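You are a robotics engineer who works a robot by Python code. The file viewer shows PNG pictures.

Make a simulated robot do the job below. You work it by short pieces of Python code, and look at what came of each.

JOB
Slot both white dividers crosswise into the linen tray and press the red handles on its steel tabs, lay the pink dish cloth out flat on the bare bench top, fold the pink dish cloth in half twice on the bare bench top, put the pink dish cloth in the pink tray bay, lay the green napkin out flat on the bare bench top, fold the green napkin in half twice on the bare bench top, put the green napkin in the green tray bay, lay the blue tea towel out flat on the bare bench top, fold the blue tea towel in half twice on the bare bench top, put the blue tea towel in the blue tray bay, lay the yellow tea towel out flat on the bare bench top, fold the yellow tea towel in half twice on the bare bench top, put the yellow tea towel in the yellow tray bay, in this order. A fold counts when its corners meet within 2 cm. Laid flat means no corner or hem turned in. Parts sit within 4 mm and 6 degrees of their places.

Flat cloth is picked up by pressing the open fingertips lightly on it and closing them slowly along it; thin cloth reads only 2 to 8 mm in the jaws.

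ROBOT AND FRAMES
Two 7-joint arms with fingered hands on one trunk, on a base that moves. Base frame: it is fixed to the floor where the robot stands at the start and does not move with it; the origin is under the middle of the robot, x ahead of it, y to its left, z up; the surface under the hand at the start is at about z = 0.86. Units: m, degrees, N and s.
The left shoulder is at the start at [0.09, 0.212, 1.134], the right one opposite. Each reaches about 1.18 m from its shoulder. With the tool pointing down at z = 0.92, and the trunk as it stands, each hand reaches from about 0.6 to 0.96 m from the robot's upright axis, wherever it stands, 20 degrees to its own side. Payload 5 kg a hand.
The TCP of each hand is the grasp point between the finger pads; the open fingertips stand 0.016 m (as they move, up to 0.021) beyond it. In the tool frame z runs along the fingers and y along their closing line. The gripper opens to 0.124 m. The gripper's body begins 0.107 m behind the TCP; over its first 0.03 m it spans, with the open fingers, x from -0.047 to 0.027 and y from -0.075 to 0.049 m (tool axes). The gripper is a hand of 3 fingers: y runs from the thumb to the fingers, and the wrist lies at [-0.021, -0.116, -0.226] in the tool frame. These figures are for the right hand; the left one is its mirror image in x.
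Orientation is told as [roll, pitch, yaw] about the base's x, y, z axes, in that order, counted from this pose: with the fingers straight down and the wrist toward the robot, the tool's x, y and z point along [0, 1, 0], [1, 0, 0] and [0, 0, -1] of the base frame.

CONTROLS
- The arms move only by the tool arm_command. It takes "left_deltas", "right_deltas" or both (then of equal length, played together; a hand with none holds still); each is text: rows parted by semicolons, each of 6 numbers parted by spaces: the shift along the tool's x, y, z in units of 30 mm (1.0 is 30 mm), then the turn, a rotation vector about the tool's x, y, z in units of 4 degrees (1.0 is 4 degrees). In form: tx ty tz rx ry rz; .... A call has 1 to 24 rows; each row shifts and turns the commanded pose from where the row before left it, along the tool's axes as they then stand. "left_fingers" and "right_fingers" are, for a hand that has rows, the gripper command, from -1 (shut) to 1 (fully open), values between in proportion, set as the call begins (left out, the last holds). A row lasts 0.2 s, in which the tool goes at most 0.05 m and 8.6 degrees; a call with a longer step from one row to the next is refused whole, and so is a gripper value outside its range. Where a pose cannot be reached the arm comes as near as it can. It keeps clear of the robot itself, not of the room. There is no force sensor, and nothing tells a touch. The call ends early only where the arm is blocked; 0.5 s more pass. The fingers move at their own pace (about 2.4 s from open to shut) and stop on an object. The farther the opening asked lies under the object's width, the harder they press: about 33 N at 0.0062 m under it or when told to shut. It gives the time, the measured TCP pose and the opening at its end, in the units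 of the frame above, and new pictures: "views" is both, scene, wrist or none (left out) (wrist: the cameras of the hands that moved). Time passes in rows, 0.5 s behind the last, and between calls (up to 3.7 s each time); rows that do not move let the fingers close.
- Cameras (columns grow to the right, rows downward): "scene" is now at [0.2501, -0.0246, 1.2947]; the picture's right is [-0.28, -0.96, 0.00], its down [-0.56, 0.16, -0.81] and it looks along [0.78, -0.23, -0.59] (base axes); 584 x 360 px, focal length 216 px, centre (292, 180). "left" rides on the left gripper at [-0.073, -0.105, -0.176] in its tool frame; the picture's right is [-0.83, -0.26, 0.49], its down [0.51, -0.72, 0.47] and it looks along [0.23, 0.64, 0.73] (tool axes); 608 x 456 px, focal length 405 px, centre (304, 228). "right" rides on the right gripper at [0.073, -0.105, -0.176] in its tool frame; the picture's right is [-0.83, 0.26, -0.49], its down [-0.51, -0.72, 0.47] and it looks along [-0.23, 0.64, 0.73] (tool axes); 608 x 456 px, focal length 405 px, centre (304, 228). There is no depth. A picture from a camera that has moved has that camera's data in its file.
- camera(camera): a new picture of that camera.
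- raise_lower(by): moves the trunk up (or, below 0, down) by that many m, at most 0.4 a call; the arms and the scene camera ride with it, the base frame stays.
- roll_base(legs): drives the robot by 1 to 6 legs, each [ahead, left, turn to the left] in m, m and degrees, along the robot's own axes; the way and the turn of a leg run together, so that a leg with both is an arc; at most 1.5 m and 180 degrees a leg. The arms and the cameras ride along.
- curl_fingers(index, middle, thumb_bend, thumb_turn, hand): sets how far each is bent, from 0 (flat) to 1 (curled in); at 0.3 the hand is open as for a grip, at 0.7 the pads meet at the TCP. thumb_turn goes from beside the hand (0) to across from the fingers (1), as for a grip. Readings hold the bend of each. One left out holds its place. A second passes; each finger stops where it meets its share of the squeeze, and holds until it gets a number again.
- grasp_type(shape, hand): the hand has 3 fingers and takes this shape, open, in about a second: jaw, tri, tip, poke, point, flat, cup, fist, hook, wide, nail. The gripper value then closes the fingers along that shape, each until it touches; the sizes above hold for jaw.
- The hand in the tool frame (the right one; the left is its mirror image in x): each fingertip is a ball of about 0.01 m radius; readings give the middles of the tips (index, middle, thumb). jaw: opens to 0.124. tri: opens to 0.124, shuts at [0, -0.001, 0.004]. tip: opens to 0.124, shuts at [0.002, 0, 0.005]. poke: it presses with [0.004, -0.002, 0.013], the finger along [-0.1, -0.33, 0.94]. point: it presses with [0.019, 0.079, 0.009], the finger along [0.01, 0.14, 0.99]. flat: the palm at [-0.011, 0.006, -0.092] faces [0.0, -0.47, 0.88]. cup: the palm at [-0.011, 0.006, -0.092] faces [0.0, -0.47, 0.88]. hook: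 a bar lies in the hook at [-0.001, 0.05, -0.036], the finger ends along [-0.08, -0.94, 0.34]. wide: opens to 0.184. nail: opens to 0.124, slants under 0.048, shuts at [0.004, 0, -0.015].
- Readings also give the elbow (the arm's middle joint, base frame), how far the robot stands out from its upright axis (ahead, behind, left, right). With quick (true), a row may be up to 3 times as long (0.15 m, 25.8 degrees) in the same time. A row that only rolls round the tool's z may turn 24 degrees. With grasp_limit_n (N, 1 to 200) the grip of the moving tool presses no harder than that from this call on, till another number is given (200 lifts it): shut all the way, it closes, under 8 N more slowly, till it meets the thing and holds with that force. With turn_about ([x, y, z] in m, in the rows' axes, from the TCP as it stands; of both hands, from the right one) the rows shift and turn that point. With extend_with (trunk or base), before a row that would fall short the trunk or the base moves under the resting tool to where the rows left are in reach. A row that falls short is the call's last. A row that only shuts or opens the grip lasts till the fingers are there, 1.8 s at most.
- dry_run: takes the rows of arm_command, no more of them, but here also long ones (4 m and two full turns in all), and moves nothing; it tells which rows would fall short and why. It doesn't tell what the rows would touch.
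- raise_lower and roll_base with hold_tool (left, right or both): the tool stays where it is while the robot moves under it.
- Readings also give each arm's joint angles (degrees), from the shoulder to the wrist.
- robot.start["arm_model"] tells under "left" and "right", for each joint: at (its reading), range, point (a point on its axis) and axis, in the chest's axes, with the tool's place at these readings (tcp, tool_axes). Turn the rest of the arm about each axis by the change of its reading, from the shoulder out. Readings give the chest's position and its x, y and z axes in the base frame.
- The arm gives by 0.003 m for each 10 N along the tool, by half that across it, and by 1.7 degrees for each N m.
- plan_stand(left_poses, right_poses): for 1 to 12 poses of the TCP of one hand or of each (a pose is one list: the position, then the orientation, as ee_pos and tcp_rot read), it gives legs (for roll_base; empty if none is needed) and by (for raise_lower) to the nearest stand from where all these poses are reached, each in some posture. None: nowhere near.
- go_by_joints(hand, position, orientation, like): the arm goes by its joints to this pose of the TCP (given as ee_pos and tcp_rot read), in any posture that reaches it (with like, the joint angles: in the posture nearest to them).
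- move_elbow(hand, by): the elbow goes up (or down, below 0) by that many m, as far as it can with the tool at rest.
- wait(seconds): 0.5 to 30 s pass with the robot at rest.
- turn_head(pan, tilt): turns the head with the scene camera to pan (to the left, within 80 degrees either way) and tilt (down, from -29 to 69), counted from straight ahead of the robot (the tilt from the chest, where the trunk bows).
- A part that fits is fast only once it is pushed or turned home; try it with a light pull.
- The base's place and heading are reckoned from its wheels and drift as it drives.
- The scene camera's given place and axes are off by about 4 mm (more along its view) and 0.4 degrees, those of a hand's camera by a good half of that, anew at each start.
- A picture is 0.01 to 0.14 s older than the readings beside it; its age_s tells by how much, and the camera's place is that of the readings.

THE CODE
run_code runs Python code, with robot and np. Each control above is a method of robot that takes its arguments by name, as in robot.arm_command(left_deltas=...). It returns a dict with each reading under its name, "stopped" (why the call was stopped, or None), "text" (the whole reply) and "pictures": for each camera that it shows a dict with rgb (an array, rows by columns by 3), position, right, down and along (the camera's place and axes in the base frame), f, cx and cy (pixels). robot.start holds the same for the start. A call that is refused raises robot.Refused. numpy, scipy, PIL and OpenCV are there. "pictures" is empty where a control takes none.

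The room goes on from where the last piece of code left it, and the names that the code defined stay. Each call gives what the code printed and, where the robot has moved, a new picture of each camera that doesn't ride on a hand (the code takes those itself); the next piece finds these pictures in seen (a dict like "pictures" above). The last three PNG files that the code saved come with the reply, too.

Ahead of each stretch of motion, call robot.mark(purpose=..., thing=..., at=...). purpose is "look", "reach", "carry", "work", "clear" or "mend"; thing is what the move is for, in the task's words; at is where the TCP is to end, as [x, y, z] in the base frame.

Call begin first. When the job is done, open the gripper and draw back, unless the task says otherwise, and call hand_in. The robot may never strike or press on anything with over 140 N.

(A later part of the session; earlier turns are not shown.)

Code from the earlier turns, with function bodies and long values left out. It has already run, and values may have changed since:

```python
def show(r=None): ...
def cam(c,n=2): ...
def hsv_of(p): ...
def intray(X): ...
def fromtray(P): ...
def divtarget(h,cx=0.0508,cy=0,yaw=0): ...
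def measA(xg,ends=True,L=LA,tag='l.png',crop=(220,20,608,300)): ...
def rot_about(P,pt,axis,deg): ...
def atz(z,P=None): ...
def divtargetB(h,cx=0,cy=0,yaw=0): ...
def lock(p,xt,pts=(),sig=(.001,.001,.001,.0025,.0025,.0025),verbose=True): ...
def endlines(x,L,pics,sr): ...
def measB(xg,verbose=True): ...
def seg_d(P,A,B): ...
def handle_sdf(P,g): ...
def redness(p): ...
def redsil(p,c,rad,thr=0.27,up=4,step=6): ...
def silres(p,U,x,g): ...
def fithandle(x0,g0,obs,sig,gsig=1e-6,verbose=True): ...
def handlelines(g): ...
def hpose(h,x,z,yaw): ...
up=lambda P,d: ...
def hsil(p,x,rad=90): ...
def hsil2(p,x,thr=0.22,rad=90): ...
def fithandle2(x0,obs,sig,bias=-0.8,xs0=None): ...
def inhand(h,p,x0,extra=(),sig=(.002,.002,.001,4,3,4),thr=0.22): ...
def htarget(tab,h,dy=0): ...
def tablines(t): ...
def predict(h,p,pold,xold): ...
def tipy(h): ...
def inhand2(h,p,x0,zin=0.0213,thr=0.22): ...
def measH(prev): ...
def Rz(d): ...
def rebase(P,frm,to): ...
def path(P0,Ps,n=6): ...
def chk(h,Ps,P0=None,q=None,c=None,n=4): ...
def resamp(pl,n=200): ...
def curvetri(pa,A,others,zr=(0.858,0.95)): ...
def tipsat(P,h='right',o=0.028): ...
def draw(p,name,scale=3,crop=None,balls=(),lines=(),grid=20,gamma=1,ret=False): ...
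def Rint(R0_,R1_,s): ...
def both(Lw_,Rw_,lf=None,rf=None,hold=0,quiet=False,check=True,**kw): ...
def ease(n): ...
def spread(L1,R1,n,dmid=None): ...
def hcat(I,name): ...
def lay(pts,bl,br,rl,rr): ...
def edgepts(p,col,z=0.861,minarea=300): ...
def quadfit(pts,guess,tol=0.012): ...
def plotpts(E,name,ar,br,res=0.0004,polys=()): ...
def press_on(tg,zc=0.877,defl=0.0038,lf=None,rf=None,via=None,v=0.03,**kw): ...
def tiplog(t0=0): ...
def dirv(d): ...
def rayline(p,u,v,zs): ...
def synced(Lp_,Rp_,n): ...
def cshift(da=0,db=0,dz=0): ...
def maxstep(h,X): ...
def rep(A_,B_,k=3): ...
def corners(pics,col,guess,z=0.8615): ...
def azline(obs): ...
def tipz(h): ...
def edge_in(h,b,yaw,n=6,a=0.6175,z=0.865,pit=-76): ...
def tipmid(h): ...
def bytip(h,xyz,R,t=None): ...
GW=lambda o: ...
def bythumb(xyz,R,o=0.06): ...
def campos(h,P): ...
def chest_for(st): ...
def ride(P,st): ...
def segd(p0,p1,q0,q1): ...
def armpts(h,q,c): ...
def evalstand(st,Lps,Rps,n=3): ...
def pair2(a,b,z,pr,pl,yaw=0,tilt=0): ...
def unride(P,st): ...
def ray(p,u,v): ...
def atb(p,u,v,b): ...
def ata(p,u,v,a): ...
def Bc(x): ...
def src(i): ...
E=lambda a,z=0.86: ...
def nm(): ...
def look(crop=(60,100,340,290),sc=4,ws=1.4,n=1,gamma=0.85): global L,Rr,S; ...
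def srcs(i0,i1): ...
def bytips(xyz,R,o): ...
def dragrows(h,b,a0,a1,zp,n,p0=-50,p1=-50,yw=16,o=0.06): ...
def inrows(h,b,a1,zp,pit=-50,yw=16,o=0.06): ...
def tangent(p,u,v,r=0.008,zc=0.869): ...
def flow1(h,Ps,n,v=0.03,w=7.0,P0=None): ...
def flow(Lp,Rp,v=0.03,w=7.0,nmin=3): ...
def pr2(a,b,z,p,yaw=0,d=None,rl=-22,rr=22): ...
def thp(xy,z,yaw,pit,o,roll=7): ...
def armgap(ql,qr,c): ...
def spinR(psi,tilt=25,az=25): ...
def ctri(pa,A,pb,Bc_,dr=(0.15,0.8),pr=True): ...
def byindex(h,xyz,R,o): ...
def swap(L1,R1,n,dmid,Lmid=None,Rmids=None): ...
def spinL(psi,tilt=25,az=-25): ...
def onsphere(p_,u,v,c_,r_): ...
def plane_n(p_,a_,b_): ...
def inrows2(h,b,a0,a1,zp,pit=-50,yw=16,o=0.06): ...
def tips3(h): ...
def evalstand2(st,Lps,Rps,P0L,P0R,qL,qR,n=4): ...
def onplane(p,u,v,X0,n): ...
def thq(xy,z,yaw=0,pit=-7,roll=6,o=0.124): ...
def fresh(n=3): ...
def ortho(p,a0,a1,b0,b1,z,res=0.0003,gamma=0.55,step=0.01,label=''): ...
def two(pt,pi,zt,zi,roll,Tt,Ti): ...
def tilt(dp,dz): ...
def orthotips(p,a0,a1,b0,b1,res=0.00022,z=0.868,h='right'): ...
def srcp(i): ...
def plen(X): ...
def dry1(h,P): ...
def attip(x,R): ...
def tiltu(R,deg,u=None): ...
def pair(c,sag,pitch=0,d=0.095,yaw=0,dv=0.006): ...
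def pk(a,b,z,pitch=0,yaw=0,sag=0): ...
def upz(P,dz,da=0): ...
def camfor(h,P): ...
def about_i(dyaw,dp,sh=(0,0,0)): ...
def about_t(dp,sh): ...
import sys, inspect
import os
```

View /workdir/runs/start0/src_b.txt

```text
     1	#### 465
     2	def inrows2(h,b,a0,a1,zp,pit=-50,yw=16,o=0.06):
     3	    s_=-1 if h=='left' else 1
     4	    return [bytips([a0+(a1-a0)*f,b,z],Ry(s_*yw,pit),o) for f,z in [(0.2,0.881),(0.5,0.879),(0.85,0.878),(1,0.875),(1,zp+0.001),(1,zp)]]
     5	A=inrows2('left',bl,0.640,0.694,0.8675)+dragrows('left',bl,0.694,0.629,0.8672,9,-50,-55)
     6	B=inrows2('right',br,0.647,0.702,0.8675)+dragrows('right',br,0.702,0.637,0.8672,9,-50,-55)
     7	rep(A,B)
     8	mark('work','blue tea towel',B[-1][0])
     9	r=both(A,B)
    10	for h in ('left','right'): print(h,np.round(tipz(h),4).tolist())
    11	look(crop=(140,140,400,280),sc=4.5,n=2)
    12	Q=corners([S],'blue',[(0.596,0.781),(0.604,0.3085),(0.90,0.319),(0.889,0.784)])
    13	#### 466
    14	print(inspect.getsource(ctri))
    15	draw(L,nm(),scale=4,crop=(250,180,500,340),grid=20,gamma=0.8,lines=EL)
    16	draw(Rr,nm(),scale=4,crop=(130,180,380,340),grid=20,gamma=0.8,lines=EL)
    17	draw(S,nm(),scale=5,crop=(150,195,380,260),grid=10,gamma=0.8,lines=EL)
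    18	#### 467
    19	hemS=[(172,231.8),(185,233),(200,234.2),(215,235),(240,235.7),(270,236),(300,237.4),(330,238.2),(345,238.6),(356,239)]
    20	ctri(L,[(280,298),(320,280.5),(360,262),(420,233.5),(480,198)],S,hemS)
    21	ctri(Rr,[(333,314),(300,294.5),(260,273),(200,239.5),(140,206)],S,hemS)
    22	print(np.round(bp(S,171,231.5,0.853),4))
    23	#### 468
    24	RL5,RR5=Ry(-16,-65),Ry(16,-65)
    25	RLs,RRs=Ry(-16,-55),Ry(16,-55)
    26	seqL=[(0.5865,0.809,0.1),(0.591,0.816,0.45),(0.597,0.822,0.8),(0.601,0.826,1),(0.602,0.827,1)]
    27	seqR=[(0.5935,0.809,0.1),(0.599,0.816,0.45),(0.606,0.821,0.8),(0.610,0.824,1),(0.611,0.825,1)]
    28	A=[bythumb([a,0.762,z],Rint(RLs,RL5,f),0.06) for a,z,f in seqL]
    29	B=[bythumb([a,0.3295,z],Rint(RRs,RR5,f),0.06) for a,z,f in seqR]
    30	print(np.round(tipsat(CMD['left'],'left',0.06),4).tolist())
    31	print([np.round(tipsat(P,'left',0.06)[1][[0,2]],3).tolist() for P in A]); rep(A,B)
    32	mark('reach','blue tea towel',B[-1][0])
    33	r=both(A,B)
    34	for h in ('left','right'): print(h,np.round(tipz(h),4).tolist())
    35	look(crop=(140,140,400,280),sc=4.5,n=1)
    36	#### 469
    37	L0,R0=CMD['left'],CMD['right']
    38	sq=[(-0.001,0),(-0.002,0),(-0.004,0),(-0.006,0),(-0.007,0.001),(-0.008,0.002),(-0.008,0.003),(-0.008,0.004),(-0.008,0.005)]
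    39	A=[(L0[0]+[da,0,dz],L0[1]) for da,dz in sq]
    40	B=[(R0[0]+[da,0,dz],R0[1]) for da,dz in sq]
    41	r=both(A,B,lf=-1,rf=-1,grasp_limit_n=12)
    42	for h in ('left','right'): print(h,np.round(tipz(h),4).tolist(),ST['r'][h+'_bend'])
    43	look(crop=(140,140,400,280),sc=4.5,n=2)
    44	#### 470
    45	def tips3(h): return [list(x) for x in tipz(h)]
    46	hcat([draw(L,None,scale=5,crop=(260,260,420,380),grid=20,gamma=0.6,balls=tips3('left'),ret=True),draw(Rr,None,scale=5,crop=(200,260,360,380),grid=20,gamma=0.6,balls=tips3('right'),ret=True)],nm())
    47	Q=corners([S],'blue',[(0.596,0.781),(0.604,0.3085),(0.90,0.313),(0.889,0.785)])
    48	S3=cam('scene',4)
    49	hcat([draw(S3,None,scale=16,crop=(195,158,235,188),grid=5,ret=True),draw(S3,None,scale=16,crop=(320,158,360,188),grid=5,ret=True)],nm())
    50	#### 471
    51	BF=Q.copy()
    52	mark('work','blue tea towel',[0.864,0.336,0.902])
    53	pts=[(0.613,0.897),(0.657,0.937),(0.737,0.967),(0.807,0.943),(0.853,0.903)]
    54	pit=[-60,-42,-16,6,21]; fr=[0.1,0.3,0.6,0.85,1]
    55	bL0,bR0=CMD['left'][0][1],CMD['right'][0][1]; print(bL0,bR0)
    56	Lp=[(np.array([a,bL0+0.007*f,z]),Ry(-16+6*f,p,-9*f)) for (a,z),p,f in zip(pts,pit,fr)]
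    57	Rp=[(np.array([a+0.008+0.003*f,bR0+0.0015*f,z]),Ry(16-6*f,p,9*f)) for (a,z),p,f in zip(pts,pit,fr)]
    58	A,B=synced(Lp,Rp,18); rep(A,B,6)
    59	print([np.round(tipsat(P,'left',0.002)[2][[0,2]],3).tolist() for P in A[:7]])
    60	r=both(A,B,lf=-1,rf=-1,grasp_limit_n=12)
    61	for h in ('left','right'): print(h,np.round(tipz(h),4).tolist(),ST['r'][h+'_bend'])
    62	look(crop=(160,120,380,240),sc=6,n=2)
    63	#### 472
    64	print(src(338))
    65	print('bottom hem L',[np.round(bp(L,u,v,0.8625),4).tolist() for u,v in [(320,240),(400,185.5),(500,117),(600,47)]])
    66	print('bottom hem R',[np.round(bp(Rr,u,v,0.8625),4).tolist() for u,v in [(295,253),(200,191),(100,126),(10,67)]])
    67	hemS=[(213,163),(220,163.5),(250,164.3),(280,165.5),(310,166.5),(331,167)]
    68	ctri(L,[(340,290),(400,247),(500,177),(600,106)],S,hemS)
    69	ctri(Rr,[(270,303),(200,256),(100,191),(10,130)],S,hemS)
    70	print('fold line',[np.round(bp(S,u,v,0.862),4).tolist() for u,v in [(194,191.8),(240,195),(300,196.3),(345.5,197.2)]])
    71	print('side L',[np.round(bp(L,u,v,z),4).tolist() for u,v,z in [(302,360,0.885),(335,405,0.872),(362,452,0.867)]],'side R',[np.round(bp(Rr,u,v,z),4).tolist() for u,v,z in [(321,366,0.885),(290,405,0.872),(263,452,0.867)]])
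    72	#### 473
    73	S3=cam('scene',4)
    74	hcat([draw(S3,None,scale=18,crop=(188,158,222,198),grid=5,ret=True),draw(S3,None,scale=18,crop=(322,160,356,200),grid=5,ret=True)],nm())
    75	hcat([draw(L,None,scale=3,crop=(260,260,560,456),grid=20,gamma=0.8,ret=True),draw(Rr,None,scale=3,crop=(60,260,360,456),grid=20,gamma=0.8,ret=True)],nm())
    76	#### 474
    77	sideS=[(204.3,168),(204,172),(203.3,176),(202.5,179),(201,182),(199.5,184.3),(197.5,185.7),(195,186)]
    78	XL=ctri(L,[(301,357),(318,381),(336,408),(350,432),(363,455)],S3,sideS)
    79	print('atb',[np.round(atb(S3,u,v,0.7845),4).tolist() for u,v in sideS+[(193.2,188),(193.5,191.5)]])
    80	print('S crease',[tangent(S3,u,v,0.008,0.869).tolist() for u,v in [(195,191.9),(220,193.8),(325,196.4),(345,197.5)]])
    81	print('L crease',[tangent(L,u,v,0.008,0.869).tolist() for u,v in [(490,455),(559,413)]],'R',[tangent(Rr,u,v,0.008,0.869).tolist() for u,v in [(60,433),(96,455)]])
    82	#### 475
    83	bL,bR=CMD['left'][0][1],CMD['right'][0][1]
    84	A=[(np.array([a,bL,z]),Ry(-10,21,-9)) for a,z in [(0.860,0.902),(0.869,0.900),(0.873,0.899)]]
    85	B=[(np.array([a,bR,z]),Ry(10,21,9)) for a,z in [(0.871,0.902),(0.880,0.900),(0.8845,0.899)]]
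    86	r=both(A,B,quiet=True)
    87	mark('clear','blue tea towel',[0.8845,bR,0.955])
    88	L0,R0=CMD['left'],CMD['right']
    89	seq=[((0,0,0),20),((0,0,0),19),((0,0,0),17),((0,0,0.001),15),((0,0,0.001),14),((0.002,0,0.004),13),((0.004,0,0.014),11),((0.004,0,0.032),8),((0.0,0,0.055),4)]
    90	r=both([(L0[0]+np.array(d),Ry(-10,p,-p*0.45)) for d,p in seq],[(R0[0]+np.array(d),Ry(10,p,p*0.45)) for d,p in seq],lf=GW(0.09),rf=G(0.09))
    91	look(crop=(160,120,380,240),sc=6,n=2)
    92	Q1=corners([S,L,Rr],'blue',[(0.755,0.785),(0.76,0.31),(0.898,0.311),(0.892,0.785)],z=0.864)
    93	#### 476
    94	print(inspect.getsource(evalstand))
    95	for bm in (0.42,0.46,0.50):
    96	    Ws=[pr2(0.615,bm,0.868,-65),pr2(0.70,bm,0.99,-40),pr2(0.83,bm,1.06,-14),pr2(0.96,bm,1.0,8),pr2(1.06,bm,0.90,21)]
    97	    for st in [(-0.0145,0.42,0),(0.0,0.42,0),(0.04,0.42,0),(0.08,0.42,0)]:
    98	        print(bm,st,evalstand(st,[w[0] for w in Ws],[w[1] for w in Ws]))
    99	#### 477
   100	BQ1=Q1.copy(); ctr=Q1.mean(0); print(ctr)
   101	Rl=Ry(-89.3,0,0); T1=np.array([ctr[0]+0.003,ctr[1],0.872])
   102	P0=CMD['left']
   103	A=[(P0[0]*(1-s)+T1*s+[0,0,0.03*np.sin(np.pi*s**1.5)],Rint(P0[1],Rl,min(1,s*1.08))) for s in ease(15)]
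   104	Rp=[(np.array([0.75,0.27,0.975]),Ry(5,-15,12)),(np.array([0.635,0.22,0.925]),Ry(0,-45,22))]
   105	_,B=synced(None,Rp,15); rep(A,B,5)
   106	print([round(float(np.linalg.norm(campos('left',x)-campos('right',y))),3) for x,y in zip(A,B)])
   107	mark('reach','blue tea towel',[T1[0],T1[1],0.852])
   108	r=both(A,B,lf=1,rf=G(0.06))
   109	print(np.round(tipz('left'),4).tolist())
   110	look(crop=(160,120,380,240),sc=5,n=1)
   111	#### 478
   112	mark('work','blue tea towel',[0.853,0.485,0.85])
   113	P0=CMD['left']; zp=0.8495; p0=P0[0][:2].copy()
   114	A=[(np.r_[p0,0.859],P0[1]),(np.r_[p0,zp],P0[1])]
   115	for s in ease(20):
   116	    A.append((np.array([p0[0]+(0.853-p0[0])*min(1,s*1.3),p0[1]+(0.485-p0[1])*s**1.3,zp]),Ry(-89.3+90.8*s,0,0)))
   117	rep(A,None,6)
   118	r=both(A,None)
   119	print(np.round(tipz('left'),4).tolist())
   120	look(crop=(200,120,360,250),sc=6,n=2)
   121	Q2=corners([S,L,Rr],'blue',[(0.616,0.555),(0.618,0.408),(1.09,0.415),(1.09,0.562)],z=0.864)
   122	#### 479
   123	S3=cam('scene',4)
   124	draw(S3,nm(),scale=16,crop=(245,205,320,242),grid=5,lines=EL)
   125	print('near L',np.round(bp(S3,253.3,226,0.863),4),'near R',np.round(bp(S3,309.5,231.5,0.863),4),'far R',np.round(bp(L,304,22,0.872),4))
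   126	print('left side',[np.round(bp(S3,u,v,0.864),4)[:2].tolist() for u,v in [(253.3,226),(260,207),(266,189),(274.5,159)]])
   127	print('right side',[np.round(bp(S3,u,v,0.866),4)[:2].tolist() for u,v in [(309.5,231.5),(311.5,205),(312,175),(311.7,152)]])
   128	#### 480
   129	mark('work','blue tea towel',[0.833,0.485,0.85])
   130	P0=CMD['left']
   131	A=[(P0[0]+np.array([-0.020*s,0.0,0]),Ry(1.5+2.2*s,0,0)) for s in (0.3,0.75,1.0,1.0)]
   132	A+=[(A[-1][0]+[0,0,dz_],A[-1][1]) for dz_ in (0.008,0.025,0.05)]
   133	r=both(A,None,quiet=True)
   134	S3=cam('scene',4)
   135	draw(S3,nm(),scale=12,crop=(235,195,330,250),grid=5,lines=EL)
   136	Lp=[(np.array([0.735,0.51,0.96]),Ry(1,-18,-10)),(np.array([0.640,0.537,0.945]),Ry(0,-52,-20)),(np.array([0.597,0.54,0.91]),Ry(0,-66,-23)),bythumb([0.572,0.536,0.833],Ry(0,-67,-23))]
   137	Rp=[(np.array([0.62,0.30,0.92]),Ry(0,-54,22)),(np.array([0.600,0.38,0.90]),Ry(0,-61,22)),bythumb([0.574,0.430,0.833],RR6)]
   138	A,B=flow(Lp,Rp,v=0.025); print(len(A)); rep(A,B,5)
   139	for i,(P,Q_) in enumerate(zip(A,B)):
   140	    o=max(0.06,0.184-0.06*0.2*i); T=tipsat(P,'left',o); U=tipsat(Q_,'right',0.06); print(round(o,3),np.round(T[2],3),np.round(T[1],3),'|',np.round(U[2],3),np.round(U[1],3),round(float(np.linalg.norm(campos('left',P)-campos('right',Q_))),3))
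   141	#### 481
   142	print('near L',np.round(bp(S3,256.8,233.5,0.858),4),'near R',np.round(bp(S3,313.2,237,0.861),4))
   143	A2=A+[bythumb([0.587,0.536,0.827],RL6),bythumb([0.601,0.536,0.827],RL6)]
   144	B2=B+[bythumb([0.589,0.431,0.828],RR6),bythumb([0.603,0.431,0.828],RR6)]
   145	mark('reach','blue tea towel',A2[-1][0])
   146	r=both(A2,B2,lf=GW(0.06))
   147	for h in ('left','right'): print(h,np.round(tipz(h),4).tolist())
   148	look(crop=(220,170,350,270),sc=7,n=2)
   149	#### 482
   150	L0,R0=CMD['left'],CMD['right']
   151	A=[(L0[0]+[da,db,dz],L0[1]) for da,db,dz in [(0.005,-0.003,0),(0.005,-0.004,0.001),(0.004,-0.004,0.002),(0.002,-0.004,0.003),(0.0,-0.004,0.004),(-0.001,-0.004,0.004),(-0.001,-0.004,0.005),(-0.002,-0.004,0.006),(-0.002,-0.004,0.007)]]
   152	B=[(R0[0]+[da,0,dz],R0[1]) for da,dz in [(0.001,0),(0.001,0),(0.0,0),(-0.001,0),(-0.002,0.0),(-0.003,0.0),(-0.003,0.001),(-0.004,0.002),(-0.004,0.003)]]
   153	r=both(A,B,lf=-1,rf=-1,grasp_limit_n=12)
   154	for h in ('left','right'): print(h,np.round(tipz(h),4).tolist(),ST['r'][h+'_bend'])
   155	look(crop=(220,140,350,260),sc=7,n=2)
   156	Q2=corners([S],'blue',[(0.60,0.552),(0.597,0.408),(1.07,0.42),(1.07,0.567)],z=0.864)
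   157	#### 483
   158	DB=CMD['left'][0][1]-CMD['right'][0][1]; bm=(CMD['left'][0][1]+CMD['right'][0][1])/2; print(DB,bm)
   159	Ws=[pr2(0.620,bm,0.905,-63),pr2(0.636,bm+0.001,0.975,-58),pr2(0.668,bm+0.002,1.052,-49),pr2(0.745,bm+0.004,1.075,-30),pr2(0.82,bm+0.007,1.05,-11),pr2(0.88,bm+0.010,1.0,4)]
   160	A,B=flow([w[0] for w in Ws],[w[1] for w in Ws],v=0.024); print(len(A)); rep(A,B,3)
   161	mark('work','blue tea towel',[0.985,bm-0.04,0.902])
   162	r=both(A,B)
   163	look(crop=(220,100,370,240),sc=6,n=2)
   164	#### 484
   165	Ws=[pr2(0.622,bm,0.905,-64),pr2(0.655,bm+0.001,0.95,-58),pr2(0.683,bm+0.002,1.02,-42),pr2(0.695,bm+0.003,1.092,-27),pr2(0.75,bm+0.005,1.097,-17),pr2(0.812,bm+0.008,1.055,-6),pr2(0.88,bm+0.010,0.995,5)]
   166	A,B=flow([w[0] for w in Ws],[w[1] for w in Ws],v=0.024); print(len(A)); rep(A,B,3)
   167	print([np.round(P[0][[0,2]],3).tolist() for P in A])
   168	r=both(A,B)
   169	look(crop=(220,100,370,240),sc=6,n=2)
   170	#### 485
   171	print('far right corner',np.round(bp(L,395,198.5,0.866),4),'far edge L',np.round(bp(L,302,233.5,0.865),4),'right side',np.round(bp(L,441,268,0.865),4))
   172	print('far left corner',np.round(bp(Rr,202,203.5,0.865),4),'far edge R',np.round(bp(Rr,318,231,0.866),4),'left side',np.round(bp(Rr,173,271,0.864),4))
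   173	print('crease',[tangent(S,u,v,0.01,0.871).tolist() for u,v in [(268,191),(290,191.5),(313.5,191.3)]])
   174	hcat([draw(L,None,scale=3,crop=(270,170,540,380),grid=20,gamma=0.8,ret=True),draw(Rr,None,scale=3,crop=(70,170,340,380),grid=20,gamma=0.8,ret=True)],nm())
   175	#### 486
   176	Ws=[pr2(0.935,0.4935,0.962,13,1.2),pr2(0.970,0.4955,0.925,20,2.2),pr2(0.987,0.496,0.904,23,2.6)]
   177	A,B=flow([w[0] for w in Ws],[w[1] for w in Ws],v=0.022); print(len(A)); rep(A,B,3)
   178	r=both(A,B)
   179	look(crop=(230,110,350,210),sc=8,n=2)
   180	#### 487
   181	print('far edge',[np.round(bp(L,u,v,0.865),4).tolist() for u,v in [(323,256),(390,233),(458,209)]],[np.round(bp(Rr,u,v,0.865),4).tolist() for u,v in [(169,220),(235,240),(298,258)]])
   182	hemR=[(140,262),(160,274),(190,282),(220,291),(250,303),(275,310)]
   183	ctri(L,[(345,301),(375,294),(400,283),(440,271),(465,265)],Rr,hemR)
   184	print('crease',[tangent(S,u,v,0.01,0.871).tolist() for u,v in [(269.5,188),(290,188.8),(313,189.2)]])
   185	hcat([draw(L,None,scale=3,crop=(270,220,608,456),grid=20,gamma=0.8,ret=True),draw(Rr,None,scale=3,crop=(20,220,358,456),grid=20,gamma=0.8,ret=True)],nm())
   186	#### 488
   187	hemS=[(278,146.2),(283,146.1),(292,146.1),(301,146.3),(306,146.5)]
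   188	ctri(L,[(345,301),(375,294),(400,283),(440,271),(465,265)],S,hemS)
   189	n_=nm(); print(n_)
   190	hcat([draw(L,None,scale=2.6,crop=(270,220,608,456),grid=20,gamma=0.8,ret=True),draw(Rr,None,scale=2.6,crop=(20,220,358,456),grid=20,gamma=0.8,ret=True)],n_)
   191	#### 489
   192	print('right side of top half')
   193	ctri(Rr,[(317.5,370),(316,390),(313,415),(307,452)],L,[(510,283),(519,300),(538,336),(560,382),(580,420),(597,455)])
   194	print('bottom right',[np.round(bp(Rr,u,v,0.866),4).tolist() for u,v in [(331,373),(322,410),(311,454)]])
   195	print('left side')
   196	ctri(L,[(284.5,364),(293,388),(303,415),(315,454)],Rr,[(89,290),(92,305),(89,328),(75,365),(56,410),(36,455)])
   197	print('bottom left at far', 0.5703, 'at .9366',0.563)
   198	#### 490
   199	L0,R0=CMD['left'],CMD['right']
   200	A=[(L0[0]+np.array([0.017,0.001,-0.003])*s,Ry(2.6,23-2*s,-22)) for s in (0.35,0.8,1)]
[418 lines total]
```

View /workdir/runs/start0/src_b.txt

```text
   200	A=[(L0[0]+np.array([0.017,0.001,-0.003])*s,Ry(2.6,23-2*s,-22)) for s in (0.35,0.8,1)]
   201	B=[(R0[0]+np.array([0.020,-0.001,-0.002])*s,Ry(2.6,23-3*s,22)) for s in (0.35,0.8,1)]
   202	rep(A,B)
   203	r=both(A,B,quiet=True)
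   204	if r is not None:
   205	    mark('clear','blue tea towel',[1.0,0.41,0.96])
   206	    L0,R0=CMD['left'],CMD['right']
   207	    seq=[((0,0,0),20),((0,0,0),20),((0,0,0),19),((0,0,0.001),17),((0,0,0.002),15),((0.002,0.001,0.005),13),((0.004,0.006,0.016),11),((0.003,0.016,0.034),8),((-0.004,0.028,0.056),4)]
   208	    r=both([(L0[0]+np.array(d),Ry(2.6,p,-22)) for d,p in seq],[(R0[0]+np.array(d)*[1,-1,1],Ry(2.6,p,22)) for d,p in seq],lf=GW(0.085),rf=G(0.085))
   209	    look(crop=(230,110,350,210),sc=8,n=2)
   210	    Q3=corners([S,L,Rr],'blue',[(0.785,0.553),(0.788,0.407),(1.033,0.424),(1.025,0.57)],z=0.866)
   211	#### 491
   212	Lq=cam('left',4); Rq=cam('right',4)
   213	hcat([draw(Lq,None,scale=10,crop=(305,295,375,365),grid=10,gamma=0.75,ret=True),draw(Rq,None,scale=10,crop=(85,255,155,325),grid=10,gamma=0.75,ret=True)],nm())
   214	print('top FL',np.round(tri((Lq,322,317.5),(Rq,118.5,271.5)),4) if True else '')
   215	print('top FR',np.round(tri((Lq,501,250.5),(Rq,293,317.5)),4))
   216	#### 492
   217	print('top FL',tri((Lq,321.2,317.5),(Rq,119,271.2)))
   218	print('low FL',tri((Lq,322.7,335),(Rq,104.8,284.5)))
   219	for z in (0.863,0.867): print(z,np.round(bp(Lq,321.2,317.5,z+0.004),4),np.round(bp(Lq,322.7,335,z),4),np.round(bp(Rq,119,271.2,z+0.004),4),np.round(bp(Rq,114,274.5,z+0.004),4),np.round(bp(Rq,104.8,284.5,z),4))
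   220	print('top FR',tri((Lq,501,250.5),(Rq,293,317.5)))
   221	print('crease',[tangent(S,u,v,0.01,0.871).tolist() for u,v in [(269.5,185.3),(290,185.5),(313,185.5)]])
   222	#### 493
   223	mark('reach','blue tea towel',[0.905,0.487,0.877])
   224	Rl=Ry(3.5,-0.8,0); tgt=np.array([0.905,0.487])
   225	P0=CMD['left']; T1=np.r_[tgt,0.897]
   226	Rp=[(np.array([0.80,0.30,0.985]),Ry(0,-18,22)),(np.array([0.635,0.25,0.925]),Ry(0,-48,22))]
   227	_,B=synced(None,Rp,13)
   228	A=[(P0[0]*(1-s)+T1*s+[0,0,0.015*np.sin(np.pi*s)],Rint(P0[1],Rl,s)) for s in np.r_[0,0.0,0.0,ease(10)]]
   229	rep(A,B,6); print([round(float(np.linalg.norm(campos('left',x)-campos('right',y))),3) for x,y in zip(A,B)])
   230	r=both(A,B,lf=GW(0.055),rf=G(0.06),quiet=True)
   231	print(np.round(tipz('left'),4).tolist())
   232	mark('work','blue tea towel',[0.706,0.48,0.876])
   233	P0=CMD['left']; zp=0.8755; T1=np.array([0.706,0.482,zp]); R1=Ry(1.2,-0.8,0)
   234	A=[(np.r_[P0[0][:2],0.884],P0[1]),(np.r_[P0[0][:2],zp],P0[1])]+[(np.r_[P0[0][:2],zp]*(1-s)+T1*s,Rint(P0[1],R1,s)) for s in ease(11)]
   235	r=both(A,None); print(np.round(tipz('left'),4).tolist())
   236	look(crop=(230,150,350,250),sc=8,n=2)
   237	#### 494
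   238	print('crease',[tangent(S,u,v,0.01,0.871).tolist() for u,v in [(257.3,227.8),(285,229),(313.6,229.6)]])
   239	print(np.round(bp(L,571,447,0.872),4))
   240	print(inspect.getsource(chest_for)); print(inspect.getsource(ride)); print(inspect.getsource(drive))
   241	print(src(357))
   242	print(TL3)
   243	#### 495
   244	Rq=cam('right',4)
   245	draw(Rq,nm(),scale=7,crop=(0,225,170,345),grid=10,gamma=0.7)
   246	print('top FR',tri((L,331,98),(Rq,152,260),(S,309,175.3)))
   247	print('low FR',[np.round(bp(Rq,146,279,z),4).tolist() for z in (0.862,0.865,0.868)])
   248	print(src(357)); print(TL3)
   249	#### 496
   250	P0=CMD['left']
   251	A=[(P0[0]+np.array([-0.020*s,0.0,0]),P0[1]) for s in (0.35,0.8,1.0,1.0)]
   252	A+=[(A[-1][0]+[da,0,dz_],A[-1][1]) for da,dz_ in ((0,0.010),(-0.002,0.028))]
   253	r=both(A,None,quiet=True)
   254	S=cam('scene',3)
   255	draw(S,nm(),scale=8,crop=(230,160,350,260),grid=10,lines=EL)
   256	Lp=[(np.array([0.675,0.51,0.94]),Ry(2,-28,-12)),(np.array([0.638,0.535,0.945]),Ry(0,-57,-22)),(np.array([0.597,0.535,0.915]),Ry(0,-69,-24)),bythumb([0.571,0.531,0.838],Ry(0,-68,-23))]
   257	Rp=[(np.array([0.62,0.31,0.92]),Ry(0,-54,22)),(np.array([0.599,0.38,0.90]),Ry(0,-61,22)),bythumb([0.572,0.428,0.838],RR6)]
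   258	A,B=flow(Lp,Rp,v=0.025)
   259	A+=[bythumb([0.585,0.531,0.832],RL6),bythumb([0.600,0.531,0.832],RL6)]
   260	B+=[bythumb([0.587,0.430,0.831],RR6),bythumb([0.602,0.430,0.831],RR6)]
   261	rep(A,B,20)
   262	print([np.round(tipsat(P,'left',0.06)[2][[0,2]],3).tolist() for P in A])
   263	print([np.round(tipsat(P,'right',0.06)[2],3).tolist() for P in B])
   264	#### 497
   265	for a_ in (0.595,0.600,0.605): print(a_,np.round(ata(S,256.5,237.6,a_),4),np.round(ata(S,314,242,a_),4))
   266	Rq=cam('right',3); Lq=cam('left',2)
   267	hcat([draw(Lq,None,scale=1.4,grid=40,lines=EL,ret=True),draw(Rq,None,scale=1.4,grid=40,lines=EL,ret=True)],nm())
   268	#### 498
   269	Lp=[(np.array([0.675,0.51,0.94]),Ry(2,-28,-12)),(np.array([0.638,0.535,0.945]),Ry(0,-57,-22)),(np.array([0.595,0.535,0.913]),Ry(0,-69,-24)),bythumb([0.570,0.532,0.834],Ry(0,-68,-23))]
   270	Rp=[(np.array([0.62,0.31,0.92]),Ry(0,-54,22)),(np.array([0.597,0.38,0.895]),Ry(0,-61,22)),bythumb([0.570,0.428,0.830],RR6)]
   271	A,B=flow(Lp,Rp,v=0.025)
   272	A+=[bythumb([0.584,0.532,0.827],RL6),bythumb([0.600,0.532,0.827],RL6)]
   273	B+=[bythumb([0.586,0.430,0.823],RR6),bythumb([0.601,0.430,0.823],RR6)]
   274	rep(A,B,20)
   275	mark('reach','blue tea towel',A[-1][0])
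   276	r=both(A,B,lf=GW(0.06))
   277	for h in ('left','right'): print(h,np.round(tipz(h),4).tolist())
   278	look(crop=(220,170,350,270),sc=7,n=2)
   279	#### 499
   280	L0,R0=CMD['left'],CMD['right']
   281	A=[(L0[0]+[da,-0.002,dz],L0[1]) for da,dz in [(0.002,0.002),(0.002,0.003),(0.001,0.003),(0.0,0.003),(-0.001,0.003),(-0.002,0.004),(-0.002,0.004),(-0.003,0.005),(-0.003,0.006)]]
   282	B=[(R0[0]+[da,0,dz],R0[1]) for da,dz in [(0.002,0.004),(0.002,0.006),(0.001,0.007),(0.0,0.007),(-0.001,0.007),(-0.002,0.008),(-0.002,0.008),(-0.003,0.009),(-0.003,0.010)]]
   283	r=both(A,B,lf=-1,rf=-1,grasp_limit_n=12)
   284	for h in ('left','right'): print(h,np.round(tipz(h),4).tolist(),ST['r'][h+'_bend'])
   285	DB=CMD['left'][0][1]-CMD['right'][0][1]; print(DB)
   286	look(crop=(220,160,350,260),sc=7,n=2)
   287	#### 500
   288	print('cabinet handle end',tri((L,326,95),(Rr,393,131)))
   289	bm=(CMD['left'][0][1]+CMD['right'][0][1])/2
   290	Ws=[pr2(0.622,bm,0.905,-63),pr2(0.655,bm,0.95,-58),pr2(0.685,bm,1.02,-42),pr2(0.705,bm,1.12,-30),pr2(0.715,bm-0.01,1.24,-27)]
   291	A,B=flow([w[0] for w in Ws],[w[1] for w in Ws],v=0.028); print(len(A)); rep(A,B,20)
   292	oL,oR=follow('left',A),follow('right',B)
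   293	qL,qR=oL[-1][0],oR[-1][0]
   294	print(inspect.getsource(follow))
   295	def evalstand2(st,Lps,Rps,P0L,P0R,qL,qR,n=4):
   296	    c=chest_for(st); res={}
   297	    for h,Ps,P0,q in (('left',Lps,P0L,qL),('right',Rps,P0R,qR)):
   298	        ps=path(ride(P0,st),Ps,n); res[h]=follow(h,ps,q,c)
   299	    e=max(x[1] for h in res for x in res[h]); eb=min(x[2][1] for x in res['right']); ez=min(x[2][2] for h in res for x in res[h]); dm=9
   300	    for xl,xr in zip(res['left'],res['right']):
   301	        L_=armpts('left',xl[0],c); R_=armpts('right',xr[0],c)
   302	        dm=min(dm,min(segd(L_[i],L_[i+1],R_[j],R_[j+1]) for i in (0,1) for j in (0,1)))
   303	    return round(float(e),3),round(float(eb),3),round(float(ez),3),round(float(dm),3),np.round(res['left'][-1][0]).astype(int).tolist(),np.round(res['right'][-1][0]).astype(int).tolist()
   304	bb=-0.423
   305	WB=[pr2(0.88,bb,1.13,-25),pr2(0.94,bb,1.08,-15),pr2(1.02,bb,1.01,-3),pr2(1.10,bb,0.95,9),pr2(1.155,bb,0.919,19)]
   306	for st in [(0.26,0.0,-25),(0.28,-0.05,-25),(0.25,-0.10,-20),(0.22,-0.15,-15),(0.28,-0.10,-25),(0.30,0.0,-30),(0.24,-0.05,-25),(0.22,-0.10,-20),(0.25,-0.15,-20),(0.2,-0.2,-12)]:
   307	    print(st,evalstand2(st,[w[0] for w in WB],[w[1] for w in WB],A[-1],B[-1],qL,qR),np.round(ride(B[-1],st)[0],2))
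   308	print({k:v for k,v in ST['r'].items() if 'stand' in k or 'out' in k or 'extent' in k})
   309	#### 501
   310	for u,v in [(230,122),(380,78),(520,38)]: print('L wall/cab',np.round(ata(L,u,v,1.27),3))
   311	zc=ata(L,380,78,1.27)[2]
   312	print('front edge',[np.round(bp(L,u,v,zc),3).tolist() for u,v in [(0,132),(300,48),(430,12)]])
   313	import re
   314	for i in range(1,490):
   315	    try: s=src_(i) if 'src_' in globals() else None
   316	    except Exception: s=None
   317	    if s is None: break
   318	import linecache
   319	for i in range(1,500):
   320	    ls=linecache.getlines('code%d'%i)
   321	    for l in ls:
   322	        if re.search(r'(?<!def )drive\(|roll_base\(',l) and len(l)<170: print(i,l.strip())
   323	#### 502
   324	print(SW,stP)
   325	print({k:v for k,v in robot.start.items() if 'stands' in k})
   326	for i in range(1,500):
   327	    ls=linecache.getlines('code%d'%i)
   328	    if any('stands out' in l or 'footprint' in l for l in ls) and i<490: print('##',i); print(''.join(ls)[:700])
   329	print(src(7)); print(src(80)[:1500]); print(src(81)[:800])
   330	#### 503
   331	so=np.array([p['state']['stands out'] for p in PICS if p.get('state') and 'stands out' in p['state']]); print(so.min(0),len(so))
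   332	# which earlier pictures could have seen the floor just ahead of the base?
   333	cand=[]
   334	for p in PICS:
   335	    st=p.get('state')
   336	    if not st or 'rgb' not in p: continue
   337	    b=baseB(st); Rm=rotm(np.array([0,0,1.]),np.radians(b[2])); n=0
   338	    for x,y in [(0.3,0),(0.3,0.25),(0.3,-0.25),(0.2,0.3),(0.2,-0.3)]:
   339	        X=np.array([b[0],b[1],0])+Rm@np.array([x,y,0.2]); d=(X-p['position'])@p['along']
   340	        if d>0.05:
   341	            u,v=np.array(proj(p,X)).ravel()[:2]; H_,W_=p['rgb'].shape[:2]
   342	            n+= (0<u<W_ and 0<v<H_)
   343	    if n: cand.append((p['id'],p['cam'],n))
   344	print(cand[:60],len(PICS))
   345	#### 504
   346	ims=[]
   347	for i in (655,367,366,636):
   348	    p=PICS[i]; b=baseB(p['state']); Rm=rotm(np.array([0,0,1.]),np.radians(b[2]))
   349	    T=lambda x,y,z=0.0: np.array([b[0],b[1],0])+Rm@np.array([x,y,z])
   350	    ln=[]
   351	    for x in (0.2,0.3,0.4): ln.append([T(x,y) for y in np.linspace(-0.33,0.33,7)])
   352	    for y in (-0.33,0,0.33): ln.append([T(x,y) for x in np.linspace(0.0,0.4,5)])
   353	    ims.append(draw(p,None,scale=1.4,grid=40,lines=ln,gamma=0.7,ret=True))
   354	hcat(ims[:2],nm()); hcat(ims[2:],nm())
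   355	#### 505
   356	Ws=[pr2(0.622,bm,0.905,-63),pr2(0.655,bm,0.95,-58),pr2(0.685,bm,1.02,-42),pr2(0.70,bm-0.01,1.115,-31),pr2(0.695,bm-0.11,1.205,-27,4),pr2(0.685,0.22,1.24,-26,10)]
   357	A,B=flow([w[0] for w in Ws],[w[1] for w in Ws],v=0.03); print(len(A)); rep(A,B,6)
   358	oL,oR=follow('left',A),follow('right',B); qL,qR=oL[-1][0],oR[-1][0]
   359	WB=[pr2(0.89,bb,1.16,-25),pr2(0.93,bb,1.088,-19),pr2(0.99,bb,1.025,-9),pr2(1.06,bb,0.968,2),pr2(1.12,bb,0.935,12),pr2(1.157,bb,0.919,19)]
   360	for st in [(0.24,-0.02,-8),(0.25,0.0,-10),(0.26,0.0,-12),(0.25,-0.02,-5),(0.26,0.02,-12),(0.27,0.03,-12),(0.25,-0.02,-10)]:
   361	    print(st,evalstand2(st,[w[0] for w in WB],[w[1] for w in WB],A[-1],B[-1],qL,qR),np.round(ride(B[-1],st)[0],2))
   362	print('leg foot',np.round(bp(S,115,322,0.0),3))
   363	print(robot.dry_run(left_deltas=rows_of(CMD['left'],A[:24]),right_deltas=rows_of(CMD['right'],B[:24]))['text'][:300])
   364	#### 506
   365	mark('carry','blue tea towel',[1.157,-0.475,0.919])
   366	r=both(A,B)
   367	look(crop=(200,20,460,240),sc=4,n=2)
   368	#### 507
   369	S3=cam('scene',5)
   370	draw(S3,nm(),scale=9,crop=(350,45,480,180),grid=10,gamma=0.7)
   371	pL,RL0=pose('left'); nrm=np.array([-np.sin(np.radians(10)),np.cos(np.radians(10)),0]); fw=np.array([np.cos(np.radians(10)),np.sin(np.radians(10)),0])
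   372	def onplane(p,u,v,X0,n):
   373	    d=ray(p,u,v); t=((X0-p['position'])@n)/(d@n); return p['position']+t*d
   374	for off in (0.02,):
   375	    for u,v in [(364,158.5),(369,166),(380,169.5)]:
   376	        X=onplane(S3,u,v,pL+nrm*off,nrm); print(off,(u,v),np.round((X-pL)@fw,3),np.round(X[2]-pL[2],3))
   377	#### 508
   378	r=drive((0.255,0.015,-11))
   379	S=cam('scene',3); L=cam('left',2); Rr=cam('right',2)
   380	draw(S,nm(),scale=4.5,crop=(260,40,560,260),grid=20,lines=TL3)
   381	hcat([draw(L,None,scale=1.4,grid=40,lines=TL3,ret=True),draw(Rr,None,scale=1.4,grid=40,lines=TL3,ret=True)],nm())
   382	#### 509
   383	print('cross divider',[np.round(bp(S,u,v,0.91),4)[:2].tolist() for u,v in [(395,200.3),(430,197.3),(466,194.3),(531,189.5)]])
   384	print('long divider',[np.round(bp(S,u,v,0.91),4)[:2].tolist() for u,v in [(432,165),(466,194.3),(539,256.5)]])
   385	print('floor far corner yellow',np.round(bp(S,452,152,0.867),4),'far wall from R',np.round(bp(Rr,345,413,0.867),4))
   386	print('room wall',[np.round(bp(S,u,v,0.86),4)[:2].tolist() for u,v in [(262,159.5),(345,155.3),(100,172)]], np.round(bp(L,100,455,0.86),4),np.round(bp(L,285,390,0.86),4))
   387	DB=0.104; bb=-0.424
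   388	Ws=[pr2(0.902,-0.36,1.228,-26),pr2(0.897,-0.415,1.185,-25),pr2(0.905,bb,1.132,-23),pr2(0.936,bb,1.075,-17),pr2(0.992,bb,1.015,-8),pr2(1.058,bb,0.96,3),pr2(1.112,bb,0.926,12),pr2(1.147,bb,0.908,17)]
   389	A,B=flow([w[0] for w in Ws],[w[1] for w in Ws],v=0.024); print(len(A)); rep(A,B,5)
   390	print(min(x[2][1] for x in follow('right',B)), min(x[2][2] for x in follow('right',B)))
   391	print([np.round((P[0]+Q_[0])/2,3).tolist() for P,Q_ in zip(A,B)])
   392	#### 510
   393	Ws=[pr2(0.899,-0.36,1.228,-26),pr2(0.892,-0.415,1.185,-25),pr2(0.899,bb,1.132,-23),pr2(0.929,bb,1.075,-17),pr2(0.985,bb,1.015,-8),pr2(1.051,bb,0.96,3),pr2(1.105,bb,0.926,12),pr2(1.139,bb,0.909,17)]
   394	A,B=flow([w[0] for w in Ws],[w[1] for w in Ws],v=0.027); print(len(A)); rep(A,B,8)
   395	mark('carry','blue tea towel',B[-1][0])
   396	r=both(A,B)
   397	S=cam('scene',3); L=cam('left',2); Rr=cam('right',2)
   398	draw(S,nm(),scale=7,crop=(330,90,500,230),grid=20,gamma=0.75)
   399	hcat([draw(L,None,scale=1.4,grid=40,gamma=0.7,ret=True),draw(Rr,None,scale=1.4,grid=40,gamma=0.7,ret=True)],nm())
   400	#### 511
   401	S3=cam('scene',6)
   402	draw(S3,nm(),scale=14,crop=(370,160,460,210),grid=5,gamma=0.7)
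   403	for u,v,z in [(444.5,191,0.885),(444,194,0.872),(432,195,0.875),(393,197,0.875)]: print((u,v),np.round(bp(S3,u,v,z),4))
   404	print('left side top',np.round(bp(L,314,455,0.876),4),'lower',np.round(bp(L,298,455,0.871),4),np.round(bp(Rr,4,455,0.871),4),np.round(bp(Rr,23,455,0.876),4))
   405	print('right side',np.round(bp(Rr,311,455,0.876),4),np.round(bp(L,607,445,0.876),4))
   406	print('far wall',np.round(bp(L,400,185,0.867),4),np.round(bp(Rr,240,193,0.867),4))
   407	#### 512
   408	L0,R0=CMD['left'],CMD['right']
   409	seq=[(0,0.001,17),(0,0.003,16),(0.001,0.008,14),(0.002,0.016,12),(0.005,0.028,11),(0.008,0.044,10),(0.008,0.062,9),(0.002,0.080,8),(-0.012,0.095,8),(-0.035,0.105,8),(-0.065,0.111,8),(-0.095,0.114,8),(-0.12,0.115,8),(-0.135,0.115,8)]
   410	sp=[0]*8+[0.003,0.01,0.02,0.035,0.05,0.06]
   411	A=[(L0[0]+[da,s,dz],Ry(0,p,-22)) for (da,dz,p),s in zip(seq,sp)]; B=[(R0[0]+[da,s*0.6,dz],Ry(0,p,22)) for (da,dz,p),s in zip(seq,sp)]
   412	rep(A,B,6)
   413	mark('clear','blue tea towel',B[-1][0])
   414	r=both(A,B,lf=GW(0.042),rf=G(0.042))
   415	S=cam('scene',3); L=cam('left',3); Rr=cam('right',3)
   416	draw(S,nm(),scale=7,crop=(330,90,500,230),grid=20,gamma=0.75)
   417	hcat([draw(L,None,scale=1.4,grid=40,gamma=0.7,ret=True),draw(Rr,None,scale=1.4,grid=40,gamma=0.7,ret=True)],nm())
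[418 lines total]
```

```python
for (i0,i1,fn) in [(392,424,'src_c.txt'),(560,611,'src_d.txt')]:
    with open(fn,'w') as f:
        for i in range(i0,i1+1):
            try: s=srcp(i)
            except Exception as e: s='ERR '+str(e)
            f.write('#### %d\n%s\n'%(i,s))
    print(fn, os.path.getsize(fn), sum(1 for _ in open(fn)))
with open('src_h.txt','w') as f:
    for n_ in ['cam','look','draw','hcat','bp','tri','ctri','ortho','go','both','flow','flow1','follow','path','Ry','bytips','byindex','bythumb','tipsat','tipz','pr2','spread','inrows2','dragrows','drive','ride','chest_for','evalstand','mark','attip','two','upz','synced','dry1','rep','corners','tangent','G','GW','ease','campos','camfor','spinR','spinL','rows_of','upd','pose','ata','atb']:
        try: f.write(inspect.getsource(globals()[n_]))
        except Exception as e: f.write('# %s ERR %s\n'%(n_,e))
print(os.path.getsize('src_h.txt'), sum(1 for _ in open('src_h.txt')))
Rr=cam('right',6); L=cam('left',6)
hcat([draw(Rr,None,scale=4.5,crop=(130,250,430,456),grid=20,gamma=0.55,ret=True),draw(L,None,scale=5,crop=(350,120,520,260),grid=20,gamma=0.55,ret=True)],nm())
```

```text
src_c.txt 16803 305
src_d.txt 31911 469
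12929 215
at 1270 s; pictures: none, as the robot has not moved
```

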